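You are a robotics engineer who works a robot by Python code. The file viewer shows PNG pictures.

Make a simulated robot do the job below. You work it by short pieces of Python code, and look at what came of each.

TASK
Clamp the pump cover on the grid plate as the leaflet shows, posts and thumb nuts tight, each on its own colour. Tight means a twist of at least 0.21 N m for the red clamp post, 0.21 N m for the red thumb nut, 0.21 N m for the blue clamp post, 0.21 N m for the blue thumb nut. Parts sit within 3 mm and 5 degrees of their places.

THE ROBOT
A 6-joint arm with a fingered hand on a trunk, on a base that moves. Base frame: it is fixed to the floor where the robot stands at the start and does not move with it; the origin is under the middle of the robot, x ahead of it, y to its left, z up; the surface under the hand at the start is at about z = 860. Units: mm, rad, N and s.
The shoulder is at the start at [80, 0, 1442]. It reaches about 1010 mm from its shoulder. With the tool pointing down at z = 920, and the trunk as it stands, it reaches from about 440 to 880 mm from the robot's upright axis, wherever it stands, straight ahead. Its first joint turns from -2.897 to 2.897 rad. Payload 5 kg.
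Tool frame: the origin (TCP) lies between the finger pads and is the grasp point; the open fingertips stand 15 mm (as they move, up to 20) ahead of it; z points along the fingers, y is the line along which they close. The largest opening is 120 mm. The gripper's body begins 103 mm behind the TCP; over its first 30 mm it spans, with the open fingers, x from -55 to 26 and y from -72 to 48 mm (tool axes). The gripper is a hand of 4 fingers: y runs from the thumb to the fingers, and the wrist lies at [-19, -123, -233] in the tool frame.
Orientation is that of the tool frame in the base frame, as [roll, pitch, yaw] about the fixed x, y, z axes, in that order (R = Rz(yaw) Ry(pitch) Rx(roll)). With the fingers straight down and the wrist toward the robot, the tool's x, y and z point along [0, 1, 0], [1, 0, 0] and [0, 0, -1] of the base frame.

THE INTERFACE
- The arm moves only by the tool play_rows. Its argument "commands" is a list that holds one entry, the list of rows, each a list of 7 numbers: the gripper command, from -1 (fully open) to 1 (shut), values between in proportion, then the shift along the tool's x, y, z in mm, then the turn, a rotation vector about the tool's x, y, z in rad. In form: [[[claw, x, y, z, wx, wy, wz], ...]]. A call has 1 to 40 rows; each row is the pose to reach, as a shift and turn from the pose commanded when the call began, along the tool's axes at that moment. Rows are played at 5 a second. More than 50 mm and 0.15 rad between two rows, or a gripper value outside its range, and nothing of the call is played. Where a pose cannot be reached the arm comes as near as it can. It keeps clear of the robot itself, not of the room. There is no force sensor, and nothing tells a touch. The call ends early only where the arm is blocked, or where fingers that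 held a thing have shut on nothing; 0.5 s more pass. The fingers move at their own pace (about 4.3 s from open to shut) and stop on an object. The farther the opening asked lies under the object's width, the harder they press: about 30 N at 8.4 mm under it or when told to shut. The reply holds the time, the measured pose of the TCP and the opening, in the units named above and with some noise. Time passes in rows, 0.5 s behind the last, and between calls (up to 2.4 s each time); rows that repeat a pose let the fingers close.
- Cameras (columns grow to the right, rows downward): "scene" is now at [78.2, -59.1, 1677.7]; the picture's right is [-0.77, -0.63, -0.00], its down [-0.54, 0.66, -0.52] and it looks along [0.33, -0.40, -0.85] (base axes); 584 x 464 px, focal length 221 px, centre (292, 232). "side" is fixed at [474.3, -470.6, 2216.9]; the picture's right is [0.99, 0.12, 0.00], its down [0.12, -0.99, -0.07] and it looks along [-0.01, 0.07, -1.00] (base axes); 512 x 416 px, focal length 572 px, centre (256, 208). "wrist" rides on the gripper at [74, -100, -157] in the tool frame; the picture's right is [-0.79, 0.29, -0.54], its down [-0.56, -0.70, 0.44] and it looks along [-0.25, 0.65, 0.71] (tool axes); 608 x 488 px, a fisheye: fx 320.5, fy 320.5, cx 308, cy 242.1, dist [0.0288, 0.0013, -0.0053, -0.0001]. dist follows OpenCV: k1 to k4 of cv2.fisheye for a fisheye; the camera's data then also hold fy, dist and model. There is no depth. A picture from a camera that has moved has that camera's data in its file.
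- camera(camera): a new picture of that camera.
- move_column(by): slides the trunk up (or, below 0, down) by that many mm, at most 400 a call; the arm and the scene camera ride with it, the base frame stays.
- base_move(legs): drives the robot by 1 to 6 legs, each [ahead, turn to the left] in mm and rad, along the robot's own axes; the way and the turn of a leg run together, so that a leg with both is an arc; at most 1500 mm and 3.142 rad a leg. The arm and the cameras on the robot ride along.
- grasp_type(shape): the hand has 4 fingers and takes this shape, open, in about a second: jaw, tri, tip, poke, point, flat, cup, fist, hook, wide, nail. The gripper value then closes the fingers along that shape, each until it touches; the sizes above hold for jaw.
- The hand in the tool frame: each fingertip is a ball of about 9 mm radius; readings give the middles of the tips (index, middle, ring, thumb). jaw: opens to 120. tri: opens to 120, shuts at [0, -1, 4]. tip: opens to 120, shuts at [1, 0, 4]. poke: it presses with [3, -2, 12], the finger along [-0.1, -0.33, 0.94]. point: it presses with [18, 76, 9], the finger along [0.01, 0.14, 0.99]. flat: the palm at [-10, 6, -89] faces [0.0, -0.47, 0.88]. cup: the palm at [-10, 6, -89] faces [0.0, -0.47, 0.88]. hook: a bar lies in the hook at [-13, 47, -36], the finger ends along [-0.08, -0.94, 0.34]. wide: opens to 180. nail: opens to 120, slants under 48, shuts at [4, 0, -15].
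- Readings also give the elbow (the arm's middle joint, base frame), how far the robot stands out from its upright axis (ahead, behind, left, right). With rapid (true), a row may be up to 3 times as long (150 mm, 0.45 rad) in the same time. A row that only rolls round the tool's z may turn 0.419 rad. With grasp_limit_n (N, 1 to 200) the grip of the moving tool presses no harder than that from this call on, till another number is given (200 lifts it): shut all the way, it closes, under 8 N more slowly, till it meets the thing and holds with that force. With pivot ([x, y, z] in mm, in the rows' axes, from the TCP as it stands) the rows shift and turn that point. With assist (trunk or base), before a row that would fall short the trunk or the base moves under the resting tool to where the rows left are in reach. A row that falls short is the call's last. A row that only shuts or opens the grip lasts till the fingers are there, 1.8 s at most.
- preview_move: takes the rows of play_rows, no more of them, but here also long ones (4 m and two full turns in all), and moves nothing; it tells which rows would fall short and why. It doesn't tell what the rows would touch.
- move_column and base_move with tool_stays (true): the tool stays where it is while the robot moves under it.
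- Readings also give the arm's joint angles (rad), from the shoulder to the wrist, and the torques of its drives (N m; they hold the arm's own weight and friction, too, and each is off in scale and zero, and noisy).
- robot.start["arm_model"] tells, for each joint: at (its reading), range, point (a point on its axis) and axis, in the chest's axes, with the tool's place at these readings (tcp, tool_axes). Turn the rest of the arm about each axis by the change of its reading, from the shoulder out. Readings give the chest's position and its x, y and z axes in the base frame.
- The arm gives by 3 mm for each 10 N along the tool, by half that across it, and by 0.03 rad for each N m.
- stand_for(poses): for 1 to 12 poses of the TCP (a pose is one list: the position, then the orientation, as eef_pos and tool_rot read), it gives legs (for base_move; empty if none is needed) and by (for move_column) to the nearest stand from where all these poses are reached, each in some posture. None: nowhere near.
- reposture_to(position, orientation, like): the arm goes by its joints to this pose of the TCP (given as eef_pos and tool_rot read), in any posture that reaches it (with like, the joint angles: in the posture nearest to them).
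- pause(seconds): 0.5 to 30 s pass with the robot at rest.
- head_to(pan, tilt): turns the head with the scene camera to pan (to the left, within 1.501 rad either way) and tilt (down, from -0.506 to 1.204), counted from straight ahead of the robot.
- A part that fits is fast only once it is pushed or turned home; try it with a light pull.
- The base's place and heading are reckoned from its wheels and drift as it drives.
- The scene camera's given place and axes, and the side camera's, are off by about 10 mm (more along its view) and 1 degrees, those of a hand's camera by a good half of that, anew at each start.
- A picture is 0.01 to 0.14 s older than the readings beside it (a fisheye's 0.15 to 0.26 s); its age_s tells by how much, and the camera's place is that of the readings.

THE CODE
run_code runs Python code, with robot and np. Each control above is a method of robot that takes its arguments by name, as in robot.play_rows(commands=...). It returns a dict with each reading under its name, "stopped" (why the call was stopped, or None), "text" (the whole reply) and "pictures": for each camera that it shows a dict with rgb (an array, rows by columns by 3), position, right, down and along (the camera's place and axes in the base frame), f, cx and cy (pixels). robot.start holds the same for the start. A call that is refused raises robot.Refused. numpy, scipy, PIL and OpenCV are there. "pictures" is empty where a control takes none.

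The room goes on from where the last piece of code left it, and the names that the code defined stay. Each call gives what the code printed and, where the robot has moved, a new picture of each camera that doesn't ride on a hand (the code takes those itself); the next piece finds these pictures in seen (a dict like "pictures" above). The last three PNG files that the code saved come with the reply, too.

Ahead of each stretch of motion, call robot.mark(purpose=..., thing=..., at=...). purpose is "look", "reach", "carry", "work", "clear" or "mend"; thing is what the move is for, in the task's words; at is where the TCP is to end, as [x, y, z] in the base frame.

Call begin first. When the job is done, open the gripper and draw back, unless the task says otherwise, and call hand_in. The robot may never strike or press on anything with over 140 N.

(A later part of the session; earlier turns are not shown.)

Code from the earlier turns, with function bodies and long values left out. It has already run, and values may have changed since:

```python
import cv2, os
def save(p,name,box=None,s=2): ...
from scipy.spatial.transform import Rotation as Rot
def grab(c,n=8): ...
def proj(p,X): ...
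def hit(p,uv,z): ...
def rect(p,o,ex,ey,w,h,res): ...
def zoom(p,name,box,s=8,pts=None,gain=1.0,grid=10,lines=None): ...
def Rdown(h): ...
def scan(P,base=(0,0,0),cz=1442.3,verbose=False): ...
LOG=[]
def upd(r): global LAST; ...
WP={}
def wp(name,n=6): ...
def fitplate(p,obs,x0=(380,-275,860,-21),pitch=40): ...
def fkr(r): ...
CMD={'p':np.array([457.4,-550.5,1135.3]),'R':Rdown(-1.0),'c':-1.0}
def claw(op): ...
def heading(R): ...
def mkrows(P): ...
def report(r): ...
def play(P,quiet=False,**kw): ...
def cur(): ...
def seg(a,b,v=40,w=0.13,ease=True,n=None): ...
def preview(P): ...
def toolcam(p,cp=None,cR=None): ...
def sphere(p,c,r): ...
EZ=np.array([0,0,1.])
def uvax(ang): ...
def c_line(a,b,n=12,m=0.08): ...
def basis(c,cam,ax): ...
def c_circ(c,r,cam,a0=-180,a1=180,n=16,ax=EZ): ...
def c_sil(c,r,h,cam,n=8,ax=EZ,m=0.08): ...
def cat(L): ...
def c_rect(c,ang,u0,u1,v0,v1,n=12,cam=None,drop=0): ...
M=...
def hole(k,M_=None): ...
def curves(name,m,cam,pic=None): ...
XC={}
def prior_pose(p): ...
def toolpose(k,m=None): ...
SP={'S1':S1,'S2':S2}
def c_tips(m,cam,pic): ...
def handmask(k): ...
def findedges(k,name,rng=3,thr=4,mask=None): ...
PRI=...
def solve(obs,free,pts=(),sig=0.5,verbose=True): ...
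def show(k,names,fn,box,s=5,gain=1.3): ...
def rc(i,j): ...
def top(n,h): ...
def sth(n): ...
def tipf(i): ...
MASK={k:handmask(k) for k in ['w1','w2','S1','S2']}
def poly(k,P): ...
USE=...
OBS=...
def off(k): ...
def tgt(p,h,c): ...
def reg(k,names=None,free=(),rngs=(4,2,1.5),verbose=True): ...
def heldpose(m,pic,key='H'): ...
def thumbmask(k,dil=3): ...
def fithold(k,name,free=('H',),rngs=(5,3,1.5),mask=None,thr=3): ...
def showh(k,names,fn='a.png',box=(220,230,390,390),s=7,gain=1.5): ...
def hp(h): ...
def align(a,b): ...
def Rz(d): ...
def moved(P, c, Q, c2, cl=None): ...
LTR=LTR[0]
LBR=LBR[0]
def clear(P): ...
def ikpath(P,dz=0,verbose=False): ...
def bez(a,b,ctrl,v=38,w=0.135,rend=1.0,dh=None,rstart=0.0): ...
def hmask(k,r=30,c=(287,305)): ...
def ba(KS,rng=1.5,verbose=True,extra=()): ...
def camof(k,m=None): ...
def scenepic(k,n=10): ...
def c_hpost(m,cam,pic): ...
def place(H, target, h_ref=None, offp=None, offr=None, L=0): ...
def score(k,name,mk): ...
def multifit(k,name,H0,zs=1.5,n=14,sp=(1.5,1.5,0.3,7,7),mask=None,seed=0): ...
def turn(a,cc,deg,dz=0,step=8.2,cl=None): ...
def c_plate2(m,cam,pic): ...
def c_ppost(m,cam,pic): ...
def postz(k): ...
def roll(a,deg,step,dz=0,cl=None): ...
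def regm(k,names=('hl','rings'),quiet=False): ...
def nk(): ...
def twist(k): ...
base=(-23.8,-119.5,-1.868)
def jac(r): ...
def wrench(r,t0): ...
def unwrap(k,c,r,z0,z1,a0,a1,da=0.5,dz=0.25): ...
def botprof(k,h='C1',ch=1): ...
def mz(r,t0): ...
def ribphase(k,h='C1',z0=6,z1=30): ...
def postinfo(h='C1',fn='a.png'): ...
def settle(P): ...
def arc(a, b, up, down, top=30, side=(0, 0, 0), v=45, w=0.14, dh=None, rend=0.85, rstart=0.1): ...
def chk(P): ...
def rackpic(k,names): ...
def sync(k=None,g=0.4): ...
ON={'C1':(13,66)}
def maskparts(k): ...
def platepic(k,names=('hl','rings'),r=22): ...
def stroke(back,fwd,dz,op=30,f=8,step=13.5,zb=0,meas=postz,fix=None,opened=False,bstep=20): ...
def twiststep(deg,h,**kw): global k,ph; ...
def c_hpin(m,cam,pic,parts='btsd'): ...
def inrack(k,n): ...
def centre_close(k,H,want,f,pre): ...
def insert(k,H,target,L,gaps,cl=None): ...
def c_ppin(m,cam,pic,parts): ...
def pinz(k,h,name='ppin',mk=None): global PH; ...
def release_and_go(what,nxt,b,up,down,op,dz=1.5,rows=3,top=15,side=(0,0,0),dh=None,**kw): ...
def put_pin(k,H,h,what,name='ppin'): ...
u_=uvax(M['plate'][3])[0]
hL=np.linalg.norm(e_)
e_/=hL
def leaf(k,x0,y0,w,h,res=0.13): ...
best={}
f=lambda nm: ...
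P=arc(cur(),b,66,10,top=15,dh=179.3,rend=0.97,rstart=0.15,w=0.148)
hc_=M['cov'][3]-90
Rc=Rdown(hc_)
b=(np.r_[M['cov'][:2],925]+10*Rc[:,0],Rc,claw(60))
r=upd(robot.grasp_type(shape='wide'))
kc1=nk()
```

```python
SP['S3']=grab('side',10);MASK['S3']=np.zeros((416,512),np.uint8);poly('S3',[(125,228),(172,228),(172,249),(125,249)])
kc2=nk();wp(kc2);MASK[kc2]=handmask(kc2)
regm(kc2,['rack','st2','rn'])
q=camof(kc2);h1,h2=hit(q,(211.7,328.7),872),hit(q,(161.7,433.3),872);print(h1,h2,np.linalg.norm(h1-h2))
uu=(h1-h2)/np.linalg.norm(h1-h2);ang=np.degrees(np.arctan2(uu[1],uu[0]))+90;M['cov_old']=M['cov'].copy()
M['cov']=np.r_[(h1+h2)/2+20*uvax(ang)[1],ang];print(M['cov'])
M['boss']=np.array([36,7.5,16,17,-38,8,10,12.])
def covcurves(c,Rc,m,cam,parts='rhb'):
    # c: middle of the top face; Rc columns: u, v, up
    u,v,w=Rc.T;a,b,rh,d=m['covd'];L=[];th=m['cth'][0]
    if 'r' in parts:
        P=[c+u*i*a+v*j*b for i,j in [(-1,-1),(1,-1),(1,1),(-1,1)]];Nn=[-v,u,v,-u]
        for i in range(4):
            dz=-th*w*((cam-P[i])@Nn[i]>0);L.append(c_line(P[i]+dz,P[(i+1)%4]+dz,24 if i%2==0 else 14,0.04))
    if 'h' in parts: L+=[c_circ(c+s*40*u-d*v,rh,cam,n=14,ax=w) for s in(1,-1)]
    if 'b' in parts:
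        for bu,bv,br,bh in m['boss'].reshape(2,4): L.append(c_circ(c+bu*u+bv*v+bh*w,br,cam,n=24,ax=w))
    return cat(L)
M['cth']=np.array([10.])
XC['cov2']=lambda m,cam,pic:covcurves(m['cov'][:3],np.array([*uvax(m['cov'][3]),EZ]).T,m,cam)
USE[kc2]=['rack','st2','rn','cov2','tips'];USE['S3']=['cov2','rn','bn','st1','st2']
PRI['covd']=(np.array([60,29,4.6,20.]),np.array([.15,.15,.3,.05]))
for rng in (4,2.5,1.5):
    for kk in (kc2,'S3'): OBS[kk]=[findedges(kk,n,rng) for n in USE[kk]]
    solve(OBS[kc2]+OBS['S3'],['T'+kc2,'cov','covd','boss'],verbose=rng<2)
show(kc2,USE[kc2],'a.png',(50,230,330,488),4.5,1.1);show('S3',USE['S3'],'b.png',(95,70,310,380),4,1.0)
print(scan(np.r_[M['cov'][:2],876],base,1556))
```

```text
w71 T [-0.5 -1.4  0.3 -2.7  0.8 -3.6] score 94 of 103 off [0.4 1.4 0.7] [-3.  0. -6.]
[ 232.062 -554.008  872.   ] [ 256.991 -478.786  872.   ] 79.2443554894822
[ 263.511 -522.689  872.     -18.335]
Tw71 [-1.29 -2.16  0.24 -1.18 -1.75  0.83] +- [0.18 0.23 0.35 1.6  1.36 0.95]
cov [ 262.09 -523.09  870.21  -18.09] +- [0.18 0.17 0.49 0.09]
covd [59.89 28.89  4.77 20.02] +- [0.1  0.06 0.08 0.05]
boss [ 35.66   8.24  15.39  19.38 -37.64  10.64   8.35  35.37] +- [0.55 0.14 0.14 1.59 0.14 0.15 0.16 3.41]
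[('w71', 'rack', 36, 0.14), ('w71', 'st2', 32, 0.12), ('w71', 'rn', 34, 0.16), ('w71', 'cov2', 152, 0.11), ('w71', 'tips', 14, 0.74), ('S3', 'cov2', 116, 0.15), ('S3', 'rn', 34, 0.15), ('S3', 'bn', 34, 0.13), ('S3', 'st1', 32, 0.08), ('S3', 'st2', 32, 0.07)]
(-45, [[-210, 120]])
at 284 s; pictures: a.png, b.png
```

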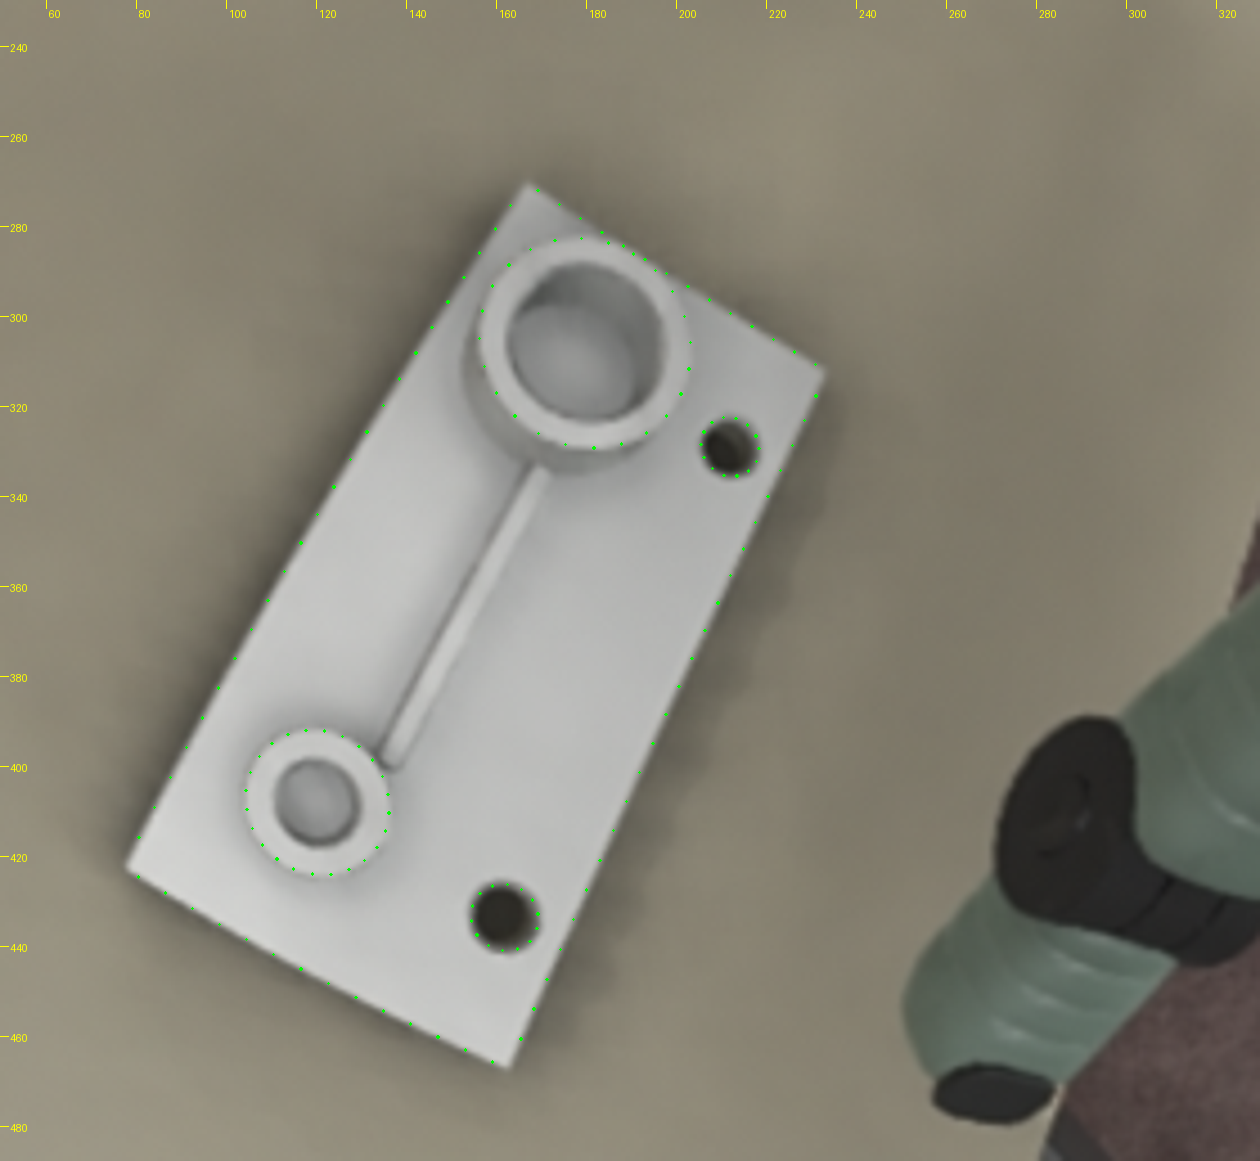

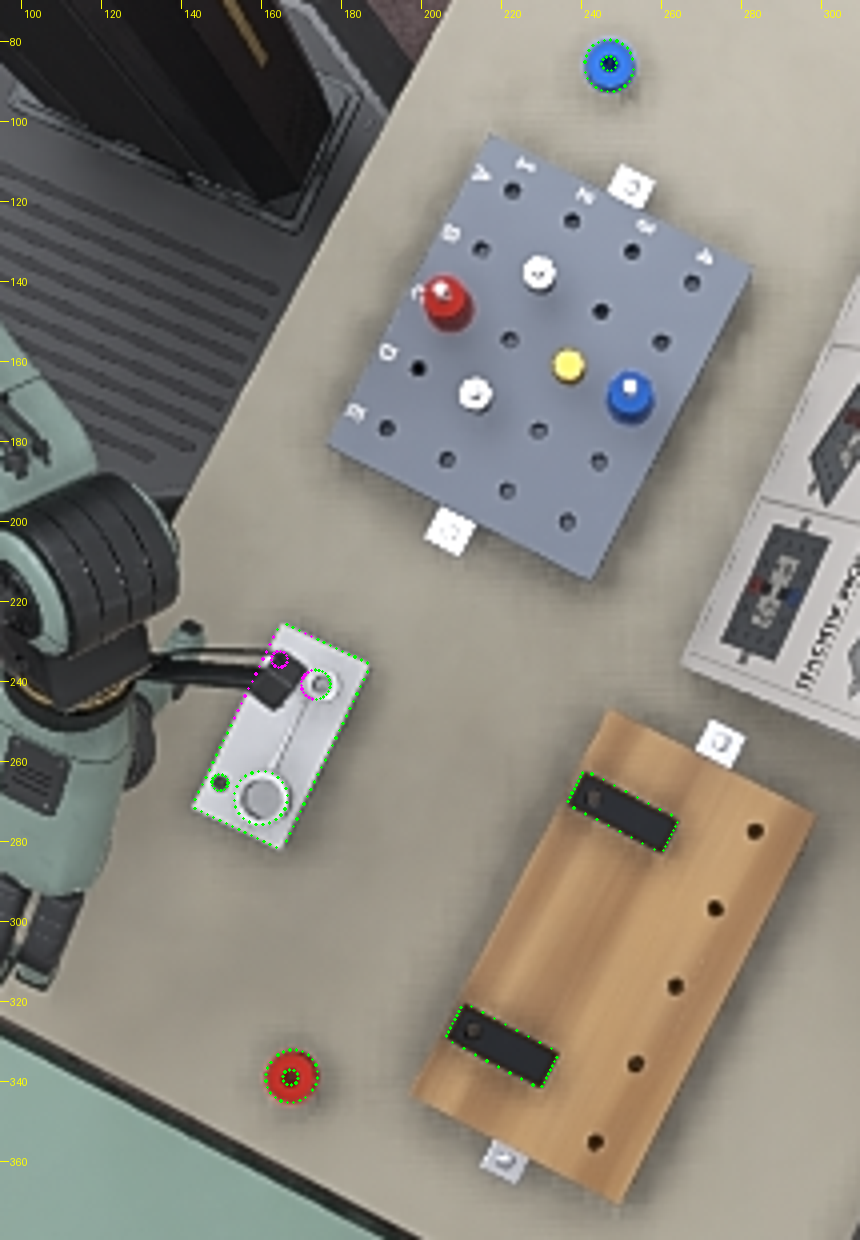

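```python
M['boss']=np.array([36,8,15.6,17,-38,8,9.7,12.]);PRI['boss']=(M['boss'].copy(),np.array([1,1,.5,3,1,1,.5,3.]))
def wclaw(op): return float(np.clip(1-op/90,-1,1))
sync(kc2,0.6);hc_=M['cov'][3]-90;Rc=Rdown(hc_)
b=(np.r_[M['cov'][:2],906]+9*Rc[:,0],Rc,wclaw(134))
robot.mark(purpose='reach',thing='pump cover',at=(b[0]-[0,0,32]).round(1).tolist())
play(settle(seg(cur(),b,n=8)))
kc3=nk();wp(kc3)
def widemask(k):
    q=camof(k);t,R=q['T'];tp=proj(q,t+q['tips']@R.T);im=np.zeros((488,608),np.uint8);I=lambda x:tuple(int(v) for v in x);th=tp[3]
    for a,b,r in [(th,th+[20,-28],25),(th+[20,-28],th+[60,-50],31),(th+[60,-50],(385,325),42),((390,310),(425,260),52),(tp[0],tp[0]+[20,-30],16),(tp[1],tp[1]+[25,-30],16),(tp[2],tp[2]+[25,-30],16),((350,185),(410,180),30),((430,215),(600,290),70),((520,330),(600,400),75)]: cv2.line(im,I(a),I(b),255,int(2*r))
    yy,xx=np.mgrid[:488,:608];im[np.hypot(xx-308,yy-242)>355]=255;return im
MASK[kc3]=widemask(kc3);regm(kc3,['rack','st2','rn'])
def c_rack2(m,cam,pic):
    a,b=m['rdim'];return c_rect(m['rack'][:3],m['rack'][3],-a,a,-b,b,n=24,cam=cam,drop=m['rack'][2]-m['tz'][0])
XC['rack2']=c_rack2;M['tz']=np.array([861.])
for kk in ['w55','w15',kc2,kc3]:
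    M['tz']=np.array([861.])
    for rng in (2.5,1.5): solve([findedges(kk,'rack2',rng)],['tz'],verbose=False)
    print(kk,'table z',M['tz'])
USE[kc3]=['rack','st2','rn','cov2']
for rng in (3,2,1.5):
    for kk in (kc2,kc3,'S3'): OBS[kk]=[findedges(kk,n,rng) for n in USE[kk] if n!='tips']
    solve(OBS[kc2]+OBS[kc3]+OBS['S3'],['T'+kc2,'T'+kc3,'cov','covd','boss','cth','rn','nutd'],verbose=rng<2)
show(kc3,USE[kc3]+['rack2'],'a.png',(0,60,400,488),3,1.1)
```

```text
t 286.1 stop None cmd [ 270.6 -525.9  906. ] h -108.1 | eef-cmd [0.1 1.7 1. ] [-6.  3. -6.] | fk-cmd [1.  1.6 0.6] [-4.  4. -5.]
   gap 135.3 tips [[8.4, 75.0, 0.9], [-14.5, 76.0, 0.9], [-35.0, 77.3, -3.9], [-0.1, -76.8, -1.8]] tq [1.69, 13.1, 0.88, 10.61, -1.23, 0.36, 0.16] q [-1.323, 0.037, 0.0, 1.614, -0.634, -1.501, 1.342] cz 1555.9
w72 T [-1.5 -0.5  0.2 -3.1 -1.3 -2.7] score 119 of 128 off [-1.   0.7  1.1] [-7.  1. -8.]
w55 table z [860.213]
w15 table z [859.571]
w71 table z [860.177]
w72 table z [860.388]
Tw71 [-1.12 -1.71  0.23 -2.32 -1.17 -0.86] +- [0.17 0.21 0.34 1.5  1.49 0.91]
Tw72 [-1.59 -0.74  0.34 -1.73 -1.32 -2.2 ] +- [0.15 0.21 0.28 1.24 1.17 0.83]
cov [ 262.24 -522.95  869.42  -18.21] +- [0.17 0.16 0.39 0.07]
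covd [60.07 28.98  4.68 20.02] +- [0.09 0.06 0.08 0.05]
boss [ 36.31   8.19  15.63  17.87 -37.92  10.21   9.16  17.92] +- [0.22 0.12 0.08 0.43 0.13 0.11 0.07 0.66]
cth [1.21] +- [0.59]
rn [ 295.38 -718.24  873.93] +- [0.14 0.33 0.35]
nutd [14.61  4.12  9.42] +- [0.12 0.15 0.33]
[('w71', 'rack', 36, 0.07), ('w71', 'st2', 32, 0.07), ('w71', 'rn', 34, 0.07), ('w71', 'cov2', 152, 0.11), ('w72', 'rack', 62, 0.11), ('w72', 'st2', 32, 0.1), ('w72', 'rn', 34, 0.12), ('w72', 'cov2', 96, 0.19), ('S3', 'cov2', 116, 0.13), ('S3', 'rn', 34, 0.19), ('S3', 'bn', 34, 0.16), ('S3', 'st1', 32, 0.08), ('S3', 'st2', 32, 0.07)]
at 286 s; pictures: scene, side, a.png
```

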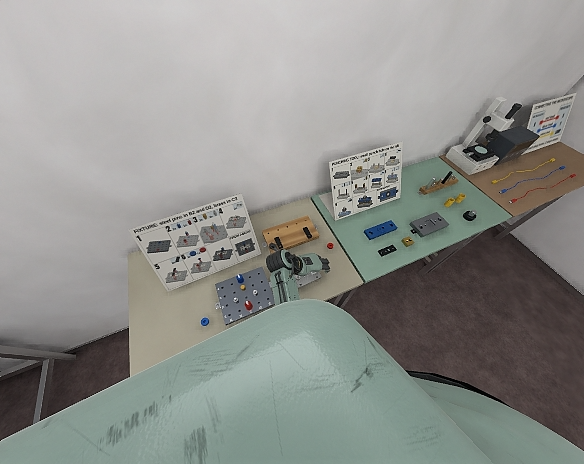

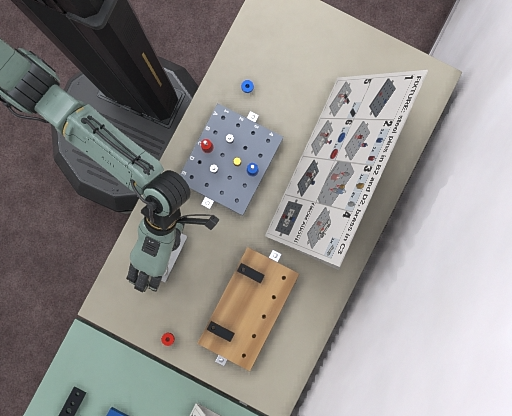

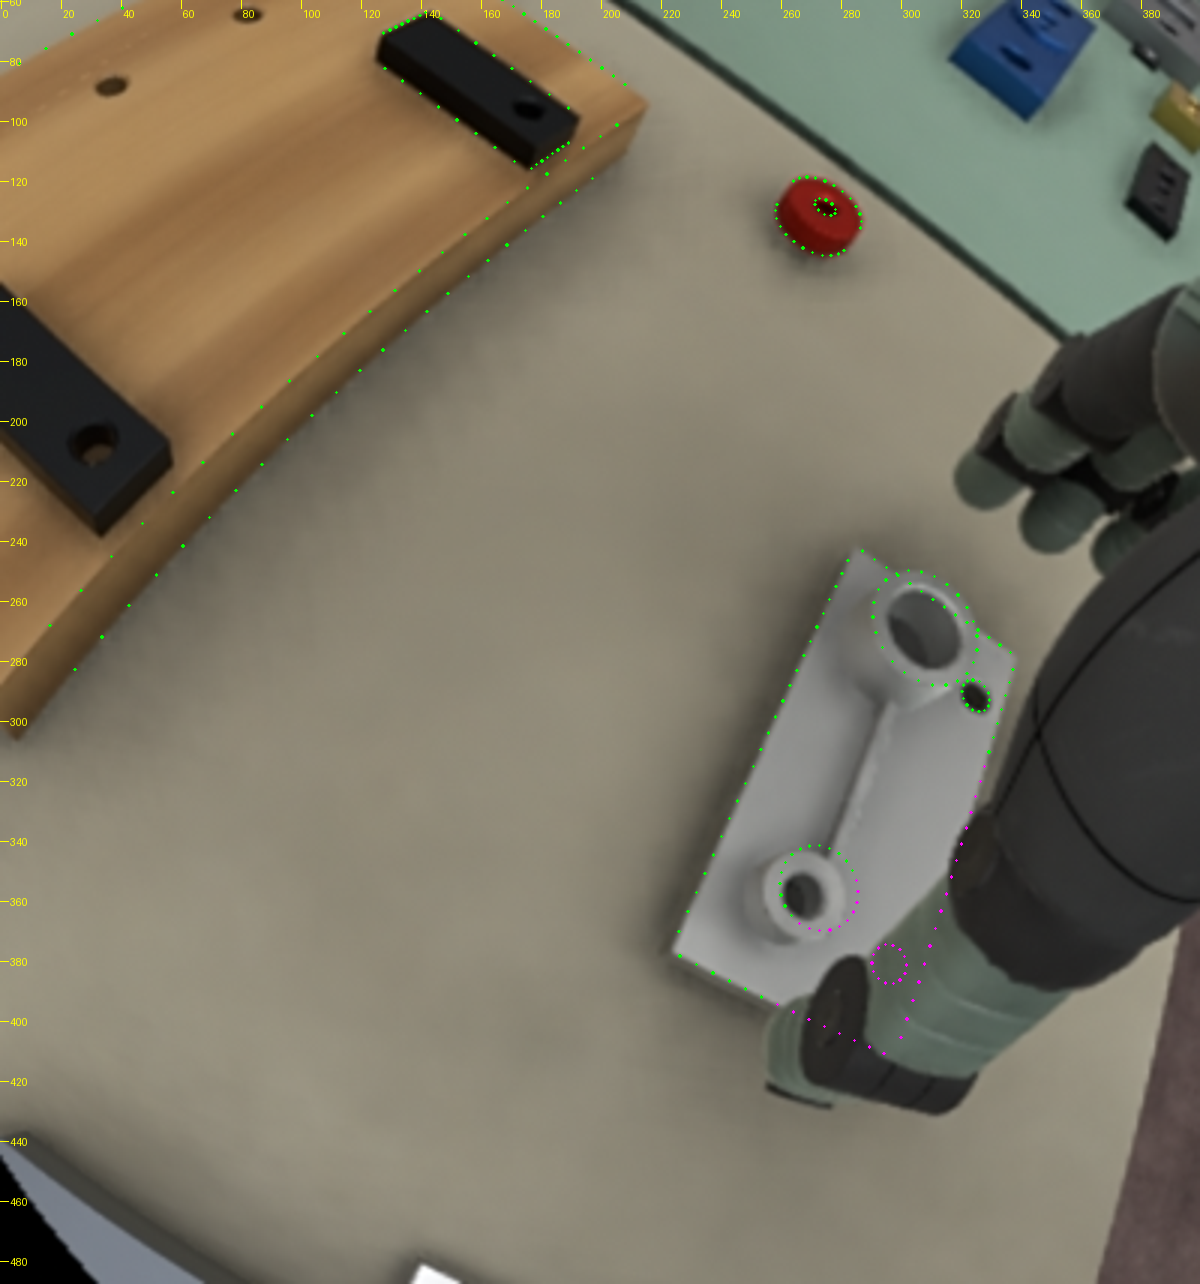

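```python
M['cth']=np.array([0.]);M['boss']=np.array([36.3,8.1,15.7,17.8,-38,10,9.5,12.]);PRI['boss']=(M['boss'].copy(),np.array([1,1,.5,1.5,1,1,.5,1.5]))
for rng in (2.5,1.5):
    for kk in (kc2,kc3,'S3'): OBS[kk]=[findedges(kk,n,rng) for n in USE[kk] if n!='tips']
    solve(OBS[kc2]+OBS[kc3]+OBS['S3'],['T'+kc2,'T'+kc3,'cov','covd','boss'],verbose=rng<2)
sync(kc3,0.7);Rc=Rdown(M['cov'][3]-90);Rg=Rc@Rot.from_rotvec([-0.023,0.078,0]).as_matrix()
g=np.r_[M['cov'][:2],873.4]+9*Rc[:,0]+0.5*Rc[:,1]
play(settle(seg(cur(),(g,Rg,wclaw(131)),n=4)))
k=nk();wp(k);MASK[k]=widemask(k);regm(k,['rack','st1','st2','rn','cov2'])
t,R=toolpose(k);print('cover in tool',R.T@(M['cov'][:3]-t),'tips z',(t+WP[k]['tips']@R.T)[:,2])
show(k,USE[k],'a.png',(150,170,420,470),4,1.1)
```

```text
Tw71 [-0.98 -1.65  0.47 -1.5  -0.38 -1.54] +- [0.15 0.2  0.28 1.37 1.2  0.79]
Tw72 [-1.75 -0.85  0.4  -0.81 -2.08 -1.62] +- [0.13 0.18 0.25 1.16 0.88 0.73]
cov [ 262.33 -522.94  869.45  -18.23] +- [0.15 0.15 0.36 0.07]
covd [60.13 29.02  4.67 20.03] +- [0.09 0.06 0.07 0.05]
boss [ 36.23   8.21  15.62  18.16 -38.01  10.09   9.53  11.26] +- [0.21 0.12 0.07 0.39 0.12 0.11 0.06 0.38]
[('w71', 'rack', 36, 0.1), ('w71', 'st2', 32, 0.09), ('w71', 'rn', 34, 0.06), ('w71', 'cov2', 151, 0.12), ('w72', 'rack', 62, 0.07), ('w72', 'st2', 32, 0.1), ('w72', 'rn', 34, 0.12), ('w72', 'cov2', 103, 0.2), ('S3', 'cov2', 117, 0.13), ('S3', 'rn', 34, 0.19), ('S3', 'bn', 34, 0.16), ('S3', 'st1', 32, 0.08), ('S3', 'st2', 32, 0.07)]
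t 287.5 stop None cmd [ 270.7 -526.2  873.4] h -108.3 | eef-cmd [ 0.7  2.2 -2.1] [4. 2. 6.] | fk-cmd [ 2.3  3.1 -1.8] [4. 5. 5.]
   gap 132.1 tips [[8.5, 73.7, 1.2], [-13.3, 74.9, 1.5], [-34.9, 74.6, -2.7], [-0.2, -75.1, -1.3]] tq [1.17, 12.02, 0.7, 10.14, -1.12, 0.34, 0.21] q [-1.325, 0.002, 0.0, 1.539, -0.648, -1.349, 1.45] cz 1555.9
w73 T [-0.  -0.4  0.4  0.3 -0.9 -2. ] score 176 of 196 off [ 1.5  1.8 -1.3] [4. 1. 3.]
cover in tool [-10.053   1.641   1.905] tips z [872.938 871.024 873.583 871.913]
at 288 s; pictures: scene, side, a.png
```

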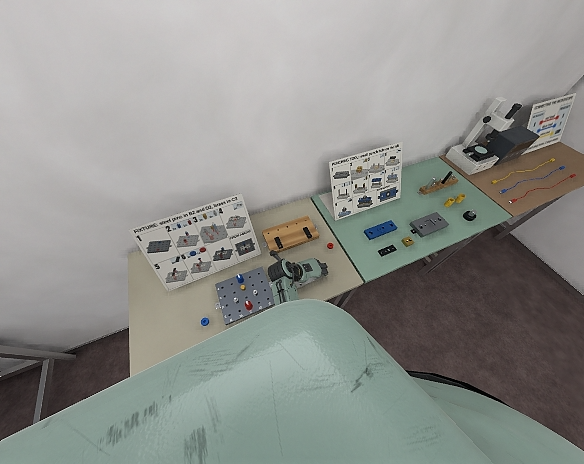

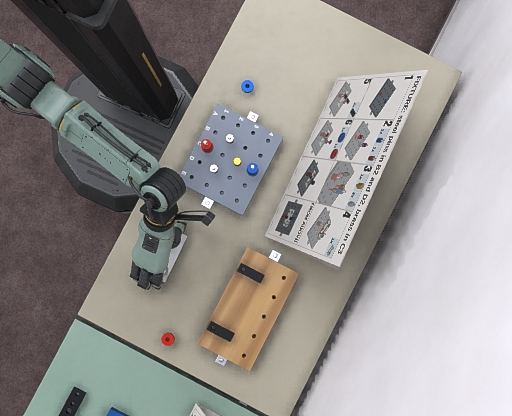

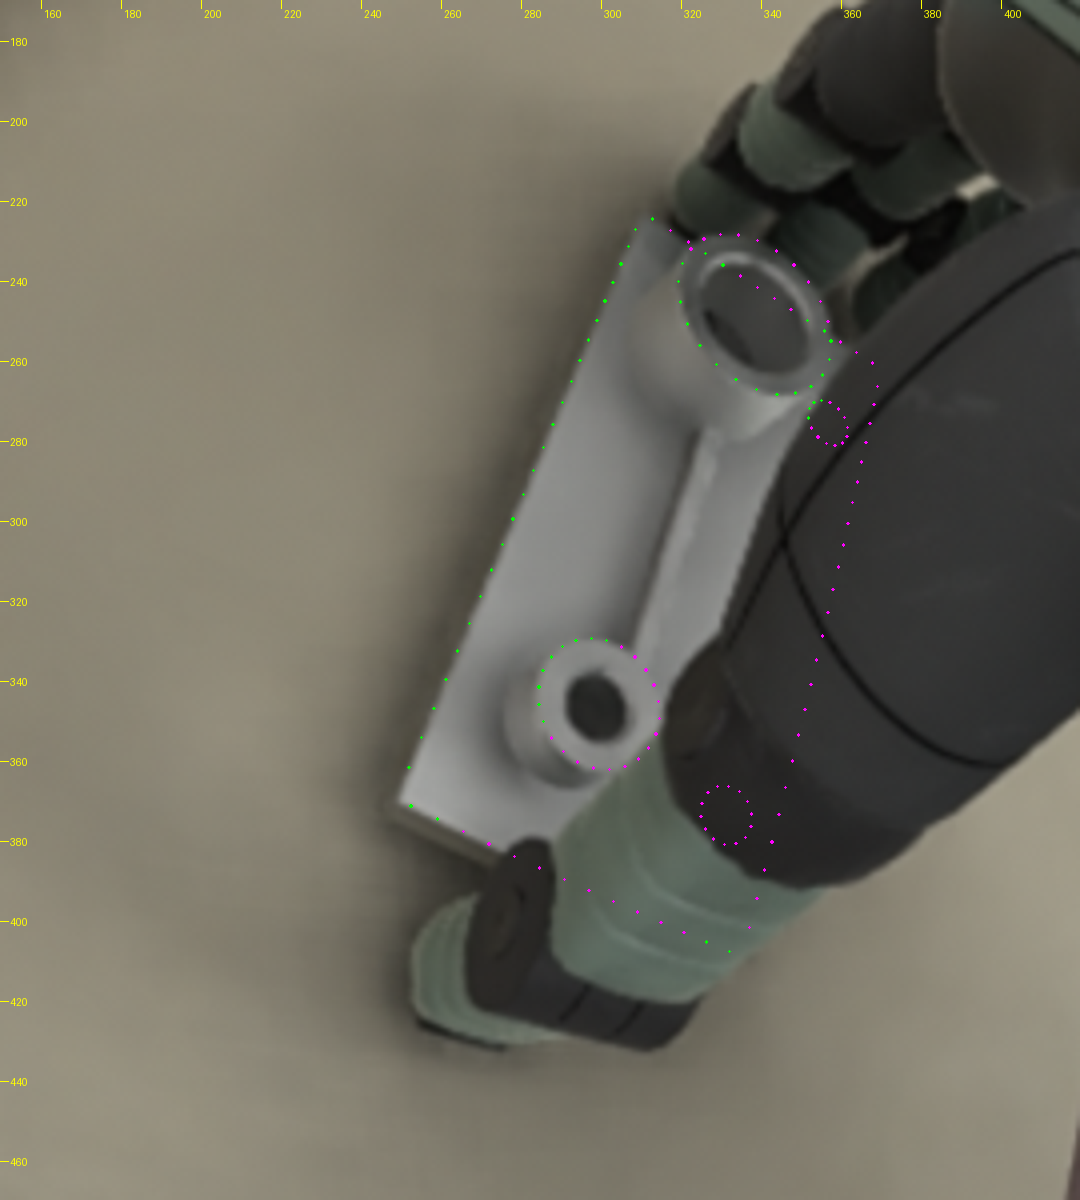

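```python
import inspect
k=nk();wp(k);MASK[k]=widemask(k);M['T'+k]=M['Tw73'].copy()
show(k,['cov2'],'a.png',(100,120,500,488),s=3)
print(k,LAST['text'][:1500])
p=grab('side',4);zoom(p,'b.png',(100,60,400,360),3)
```

```text
w74 t: 287.5
eef_pos: [271.4, -524.0, 871.3]
tool_rot: [3.122, -0.075, -0.312]
finger_gap: 132.1
shape: wide
fingertips: [[8.5, 73.7, 1.2], [-13.3, 74.9, 1.5], [-34.9, 74.6, -2.7], [-0.2, -75.1, -1.3]]
joint angles: [-1.325, 0.002, 0.0, 1.539, -0.648, -1.349, 1.45]
joint torques: [1.17, 12.02, 0.7, 10.14, -1.12, 0.34, 0.21]
elbow: [-15.1, -214.3, 1147.4]
joints allow a turn about the tool's z of: [1.745, -4.014]
trunk travel left (down, up): [-835.0, 5.0]
robot x, y, heading: [-23.4, -118.1, -1.87]
stands out: [394.0, 296.0, 481.0, 338.0]
chest position: [-22.4, -118.6, 1555.9]
chest axes: [[-0.2931, -0.9561, 0.0001], [0.9561, -0.2931, 0.0], [0.0, 0.0001, 1.0]]
head pan, tilt: [1.101, 0.998]
at 288 s; pictures: a.png, b.png
```

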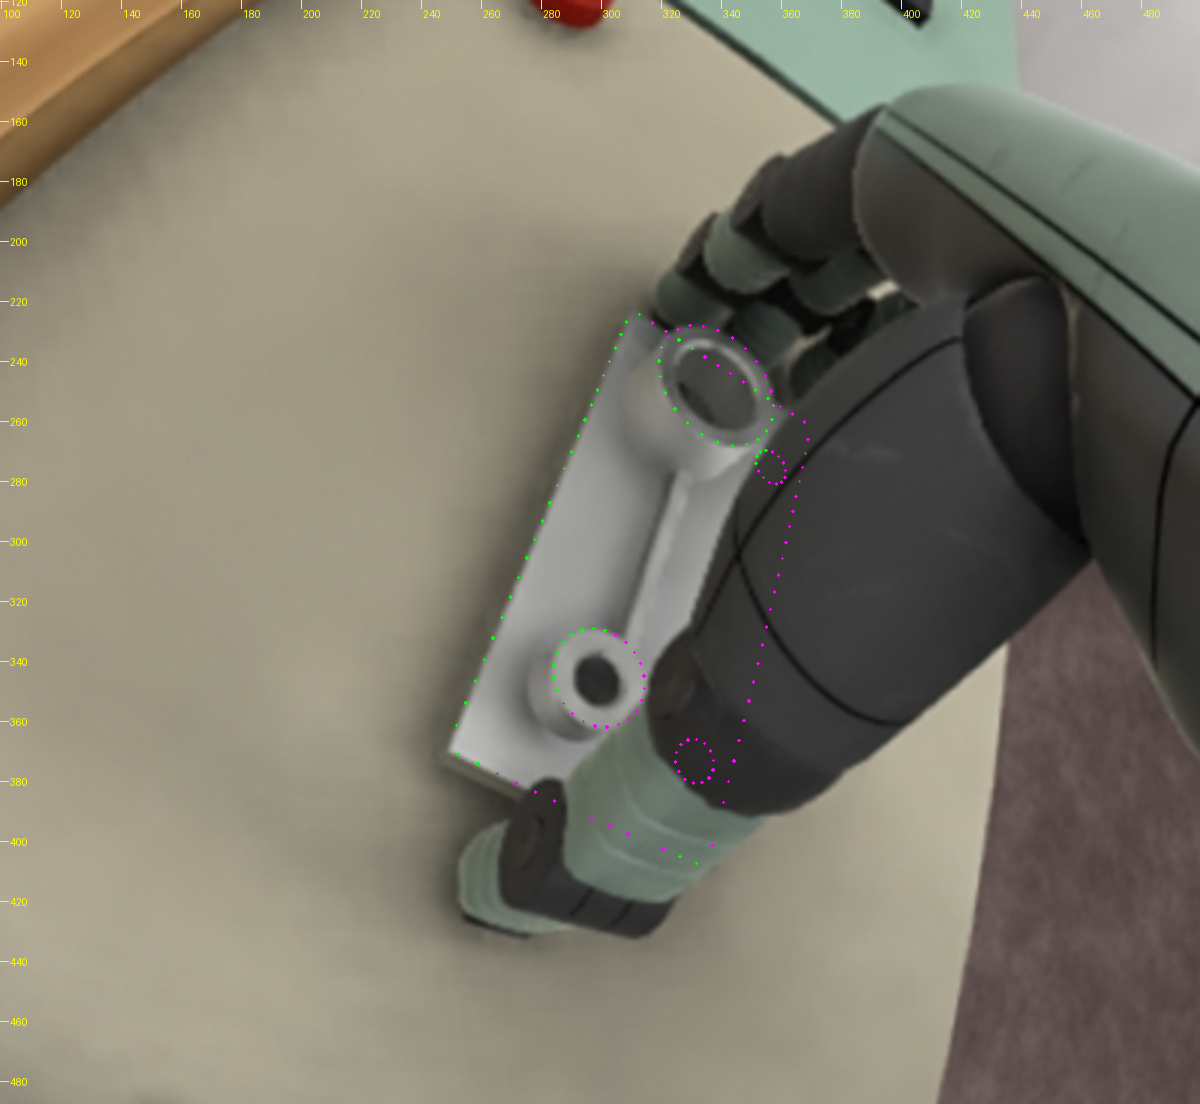

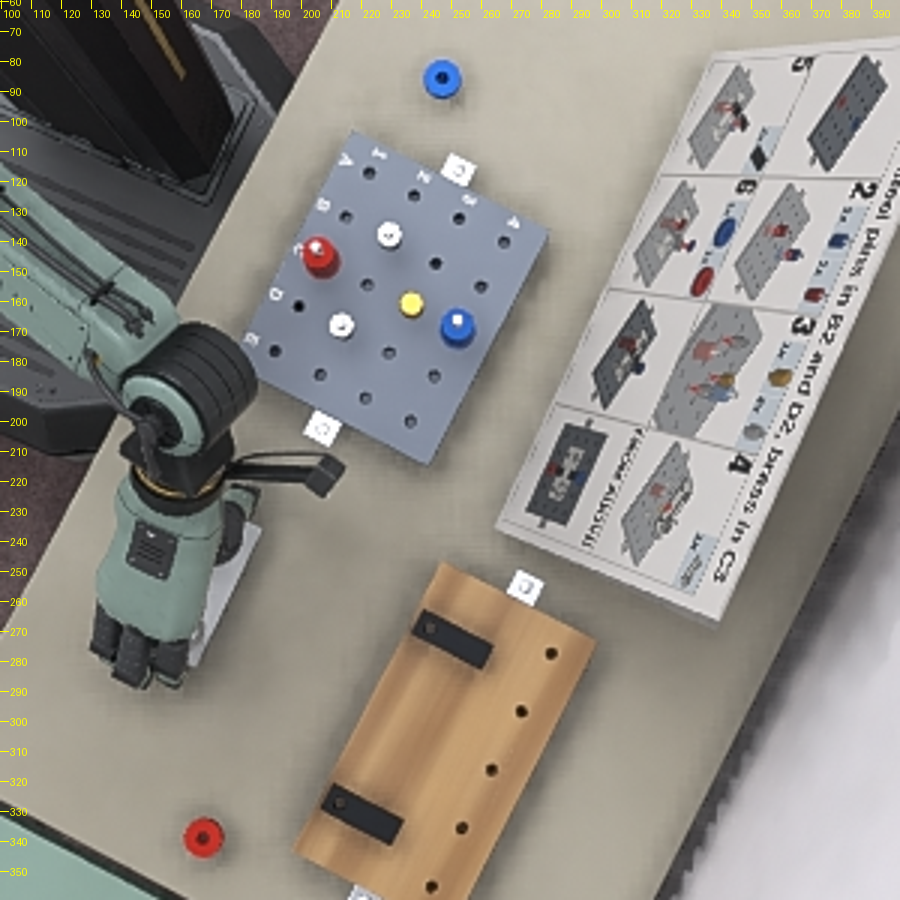

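```python
p,R,c=cur();g=p+R@np.array([0,1.9,0]);g[2]=p[2]
robot.mark(purpose='reach',thing='pump cover',at=g.round(1).tolist())
r=play([(g,R,wclaw(126)),(g,R,1.0)],grasp_limit_n=12)
print(r['text'])
k=nk();wp(k);MASK[k]=widemask(k);M['T'+k]=M['Tw73'].copy()
show(k,['cov2'],'a.png',(200,160,440,460),s=4)
t,Ra=toolpose(k);print(t,(t+WP[k]['tips']@Ra.T).round(1))
```

```text
t 288.6 stop None cmd [ 270.1 -528.   873.4] h -108.3 | eef-cmd [0.9 1.8 1. ] [4. 2. 6.] | fk-cmd [3.2 1.9 0.3] [3. 3. 5.]
   gap 114.6 tips [[8.3, 69.2, 3.4], [-14.3, 70.1, 3.4], [-35.8, 69.0, -0.3], [-0.2, -66.1, 1.7]] tq [0.86, 10.33, 0.71, 8.69, -0.75, -0.03, 0.19] q [-1.318, 0.005, 0.0, 1.541, -0.646, -1.347, 1.442] cz 1556.0
t: 288.6
eef_pos: [271.0, -526.2, 874.4]
tool_rot: [3.122, -0.075, -0.312]
finger_gap: 114.6
shape: wide
fingertips: [[8.3, 69.2, 3.4], [-14.3, 70.1, 3.4], [-35.8, 69.0, -0.3], [-0.2, -66.1, 1.7]]
joint angles: [-1.318, 0.005, 0.0, 1.541, -0.646, -1.347, 1.442]
joint torques: [0.86, 10.33, 0.71, 8.69, -0.75, -0.03, 0.19]
elbow: [-12.1, -217.9, 1147.7]
joints allow a turn about the tool's z of: [1.745, -4.014]
trunk travel left (down, up): [-835.0, 5.0]
robot x, y, heading: [-23.4, -118.1, -1.87]
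stands out: [395.0, 296.0, 481.0, 338.0]
chest position: [-22.6, -118.3, 1556.0]
chest axes: [[-0.2931, -0.9561, 0.0003], [0.9561, -0.2931, 0.0002], [-0.0001, 0.0003, 1.0]]
head pan, tilt: [1.101, 0.998]
[ 271.972 -526.817  874.09 ] [[ 258.6 -595.3  872.7]
 [ 236.8 -589.2  871. ]
 [ 216.6 -581.3  873. ]
 [ 292.4 -464.   871.1]]
at 289 s; pictures: scene, side, a.png
```

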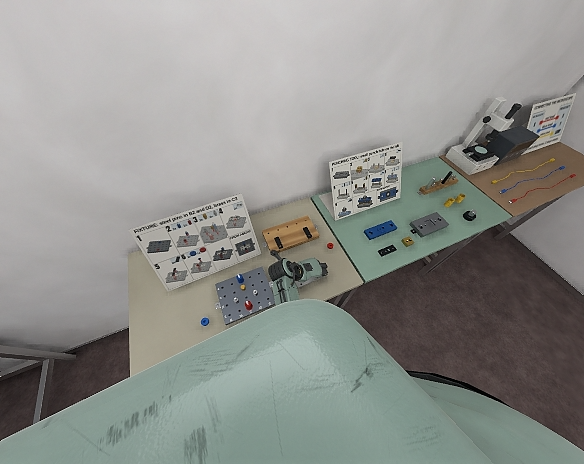

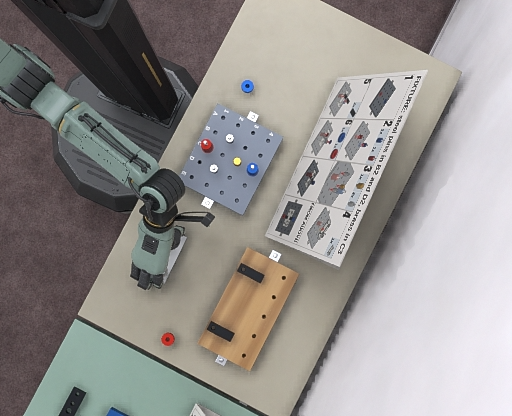

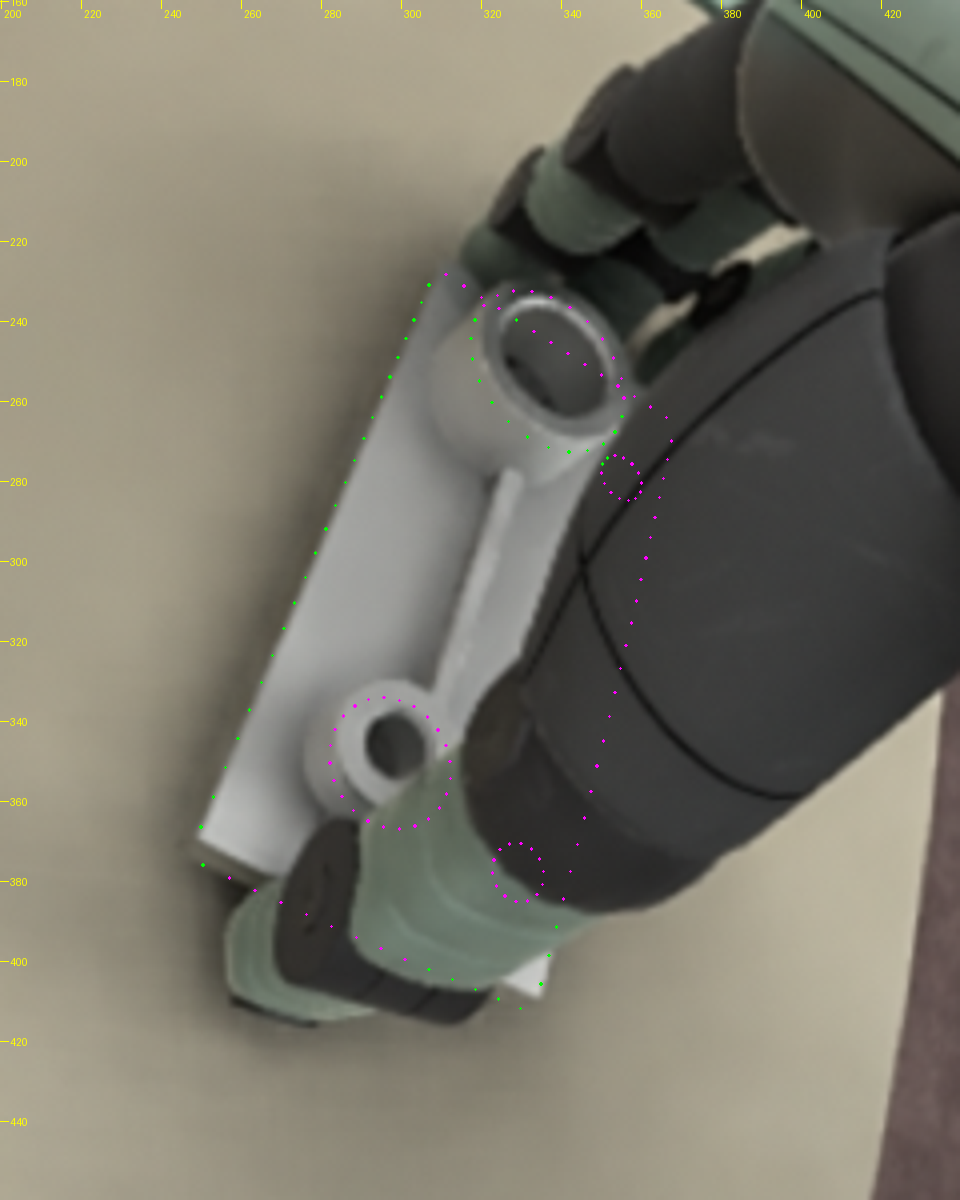

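```python
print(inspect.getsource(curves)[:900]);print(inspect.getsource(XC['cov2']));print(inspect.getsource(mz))
print(mz(LAST,WP['w74']['r']) if False else '')
print(WP['w74']['r'].keys())
```

```text
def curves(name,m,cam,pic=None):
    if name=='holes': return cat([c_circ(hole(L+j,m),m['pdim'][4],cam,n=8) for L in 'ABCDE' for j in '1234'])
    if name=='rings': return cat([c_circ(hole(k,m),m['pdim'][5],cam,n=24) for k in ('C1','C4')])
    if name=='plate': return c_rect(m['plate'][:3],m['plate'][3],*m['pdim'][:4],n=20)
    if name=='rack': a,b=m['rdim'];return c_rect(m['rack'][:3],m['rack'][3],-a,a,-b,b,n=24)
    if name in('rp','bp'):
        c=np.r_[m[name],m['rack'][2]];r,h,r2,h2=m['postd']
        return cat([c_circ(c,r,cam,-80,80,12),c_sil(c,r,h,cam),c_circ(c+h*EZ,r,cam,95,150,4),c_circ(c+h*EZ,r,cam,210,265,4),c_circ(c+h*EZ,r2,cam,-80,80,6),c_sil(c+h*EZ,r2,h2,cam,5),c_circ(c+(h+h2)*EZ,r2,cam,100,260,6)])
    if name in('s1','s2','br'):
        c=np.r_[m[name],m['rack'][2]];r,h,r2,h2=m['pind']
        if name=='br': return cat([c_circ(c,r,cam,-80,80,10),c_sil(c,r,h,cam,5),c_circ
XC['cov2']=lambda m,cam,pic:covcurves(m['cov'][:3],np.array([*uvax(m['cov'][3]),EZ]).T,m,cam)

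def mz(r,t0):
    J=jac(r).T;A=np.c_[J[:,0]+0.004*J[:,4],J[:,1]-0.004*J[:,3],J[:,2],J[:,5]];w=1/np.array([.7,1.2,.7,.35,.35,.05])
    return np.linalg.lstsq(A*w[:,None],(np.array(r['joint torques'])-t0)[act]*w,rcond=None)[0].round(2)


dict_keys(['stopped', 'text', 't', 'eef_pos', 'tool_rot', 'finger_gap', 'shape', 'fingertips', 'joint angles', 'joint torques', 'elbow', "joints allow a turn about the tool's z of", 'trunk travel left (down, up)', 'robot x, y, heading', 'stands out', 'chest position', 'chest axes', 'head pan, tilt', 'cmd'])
at 289 s; pictures: none, as the robot has not moved
```

```python
RC0=np.array([[0,1,0],[1,0,0],[0,0,-1.]])  # u,v,up in tool axes
def hcovpose(m,pic):
    t,R=pic['T'];h=m['HC'];return t+R@h[:3],R@Rot.from_rotvec(h[3:]/100).as_matrix()@RC0
XC['hcov']=lambda m,cam,pic:covcurves(*hcovpose(m,pic),m,cam)
def widemask2(k):
    q=camof(k);im=np.zeros((488,608),np.uint8)
    pts=np.array([(268,378),(277,367),(286,362),(300,353),(313,343),(318,331),(329,320),(341,293),(352,267),(360,252),(385,230),(440,205),(607,270),(607,380),(460,365),(400,362),(375,382),(345,392),(338,397),(324,404),(318,414),(275,419),(254,410),(252,388)],np.int32)
    cv2.fillPoly(im,[pts],255);im=cv2.dilate(im,np.ones((3,3),np.uint8))
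    cv2.circle(im,(337,252),15,255,-1)
    cv2.fillPoly(im,[np.array([(318,222),(335,190),(390,150),(440,145),(607,215),(607,280),(440,210),(360,255),(358,240),(340,226),(322,230)],np.int32)],255)
    yy,xx=np.mgrid[:488,:608];im[np.hypot(xx-308,yy-242)>355]=255;return im
MASK[k]=widemask2(k)
t,Ra=toolpose(k);Rc=np.array([*uvax(M['cov'][3]),EZ]).T
M['HC']=np.r_[Ra.T@(M['cov'][:3]-t),Rot.from_matrix(Ra.T@Rc@RC0.T).as_rotvec()*100];print(M['HC'])
M['HC'][:3]+=[0,1,-1.3]
PRI['HC']=(M['HC'].copy(),np.array([5,5,5,2,2,5.]))
for rng in (4,3,2,1.5): solve([findedges(k,'hcov',rng)],['HC'],verbose=rng==1.5)
show(k,['hcov'],'a.png',(200,160,440,460),s=4)
def tipsincov(k):
    h=M['HC'];Rr=Rot.from_rotvec(h[3:]/100).as_matrix()@RC0;return ((WP[k]['tips']-h[:3])@Rr).round(1)
print(tipsincov(k),hcovpose(M,camof(k))[0]);print(mz(LAST,np.array(WP['w74']['r']['joint torques'])))
```

```text
[-10.685  -0.778   3.823   1.954  -7.587   0.279]
HC [-10.54   1.85   2.67   1.62  -7.9    0.69] +- [0.2  0.34 0.46 0.52 0.76 0.25]
[('w75', 'hcov', 60, 0.14)]
[[ 67.2  19.3   1.9]
 [ 68.3  -3.3   0.1]
 [ 67.3 -25.    2.1]
 [-68.    9.8   0.7]] [ 261.575 -525.435  870.67 ]
[-0.82 -0.84  2.64  0.07]
at 289 s; pictures: a.png
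```

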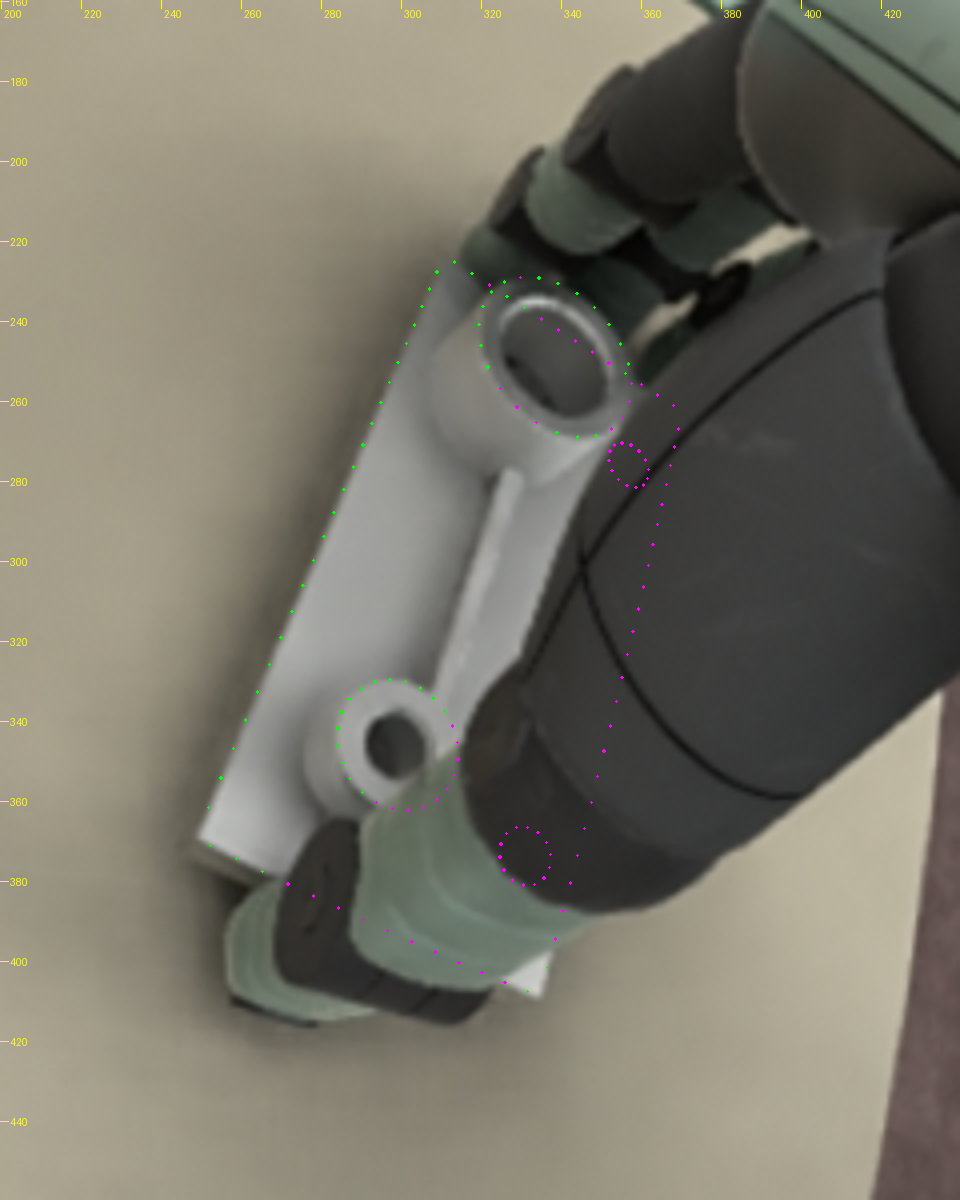

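```python
p,R,c=cur()
robot.mark(purpose='carry',thing='pump cover',at=[395,-283,916])
r=play([(p+[0,0,z],R,c) for z in (2,6,11,14.5,15)])
k=nk();wp(k);MASK[k]=widemask2(k);M['T'+k]=np.zeros(6)
for rng in (4,3,2,1.5): solve([findedges(k,'hcov',rng)],['HC'],verbose=rng==1.5)
show(k,['hcov'],'a.png',(200,160,440,460),s=4);print(tipsincov(k),hcovpose(M,camof(k))[0]);print(mz(LAST,np.array(WP['w74']['r']['joint torques'])))
```

```text
t 290.2 stop None cmd [ 270.1 -528.   888.4] h -108.3 | eef-cmd [ 1.2 -0.1 -2. ] [7. 2. 6.] | fk-cmd [ 1.5  2.  -1.9] [9. 3. 4.]
   gap 106.2 tips [[7.7, 55.5, 5.6], [-14.1, 61.2, 4.0], [-35.1, 66.4, 0.5], [-0.1, -51.4, 5.7]] tq [0.67, 13.31, 0.73, 10.66, -1.49, 0.44, 0.28] q [-1.314, -0.002, 0.0, 1.59, -0.635, -1.381, 1.412] cz 1555.9
HC [-10.06  -1.35   0.18   2.62  -9.53   6.27] +- [0.31 0.52 0.73 0.79 1.3  0.38]
[('w76', 'hcov', 40, 0.19)]
[[ 55.7  21.6  -2.1]
 [ 62.8   0.2  -2.4]
 [ 69.2 -20.7  -0.7]
 [-50.4   7.4  -6. ]] [ 262.391 -522.872  885.32 ]
[ 0.41 -0.08 -1.88  0.04]
at 290 s; pictures: scene, side, a.png
```

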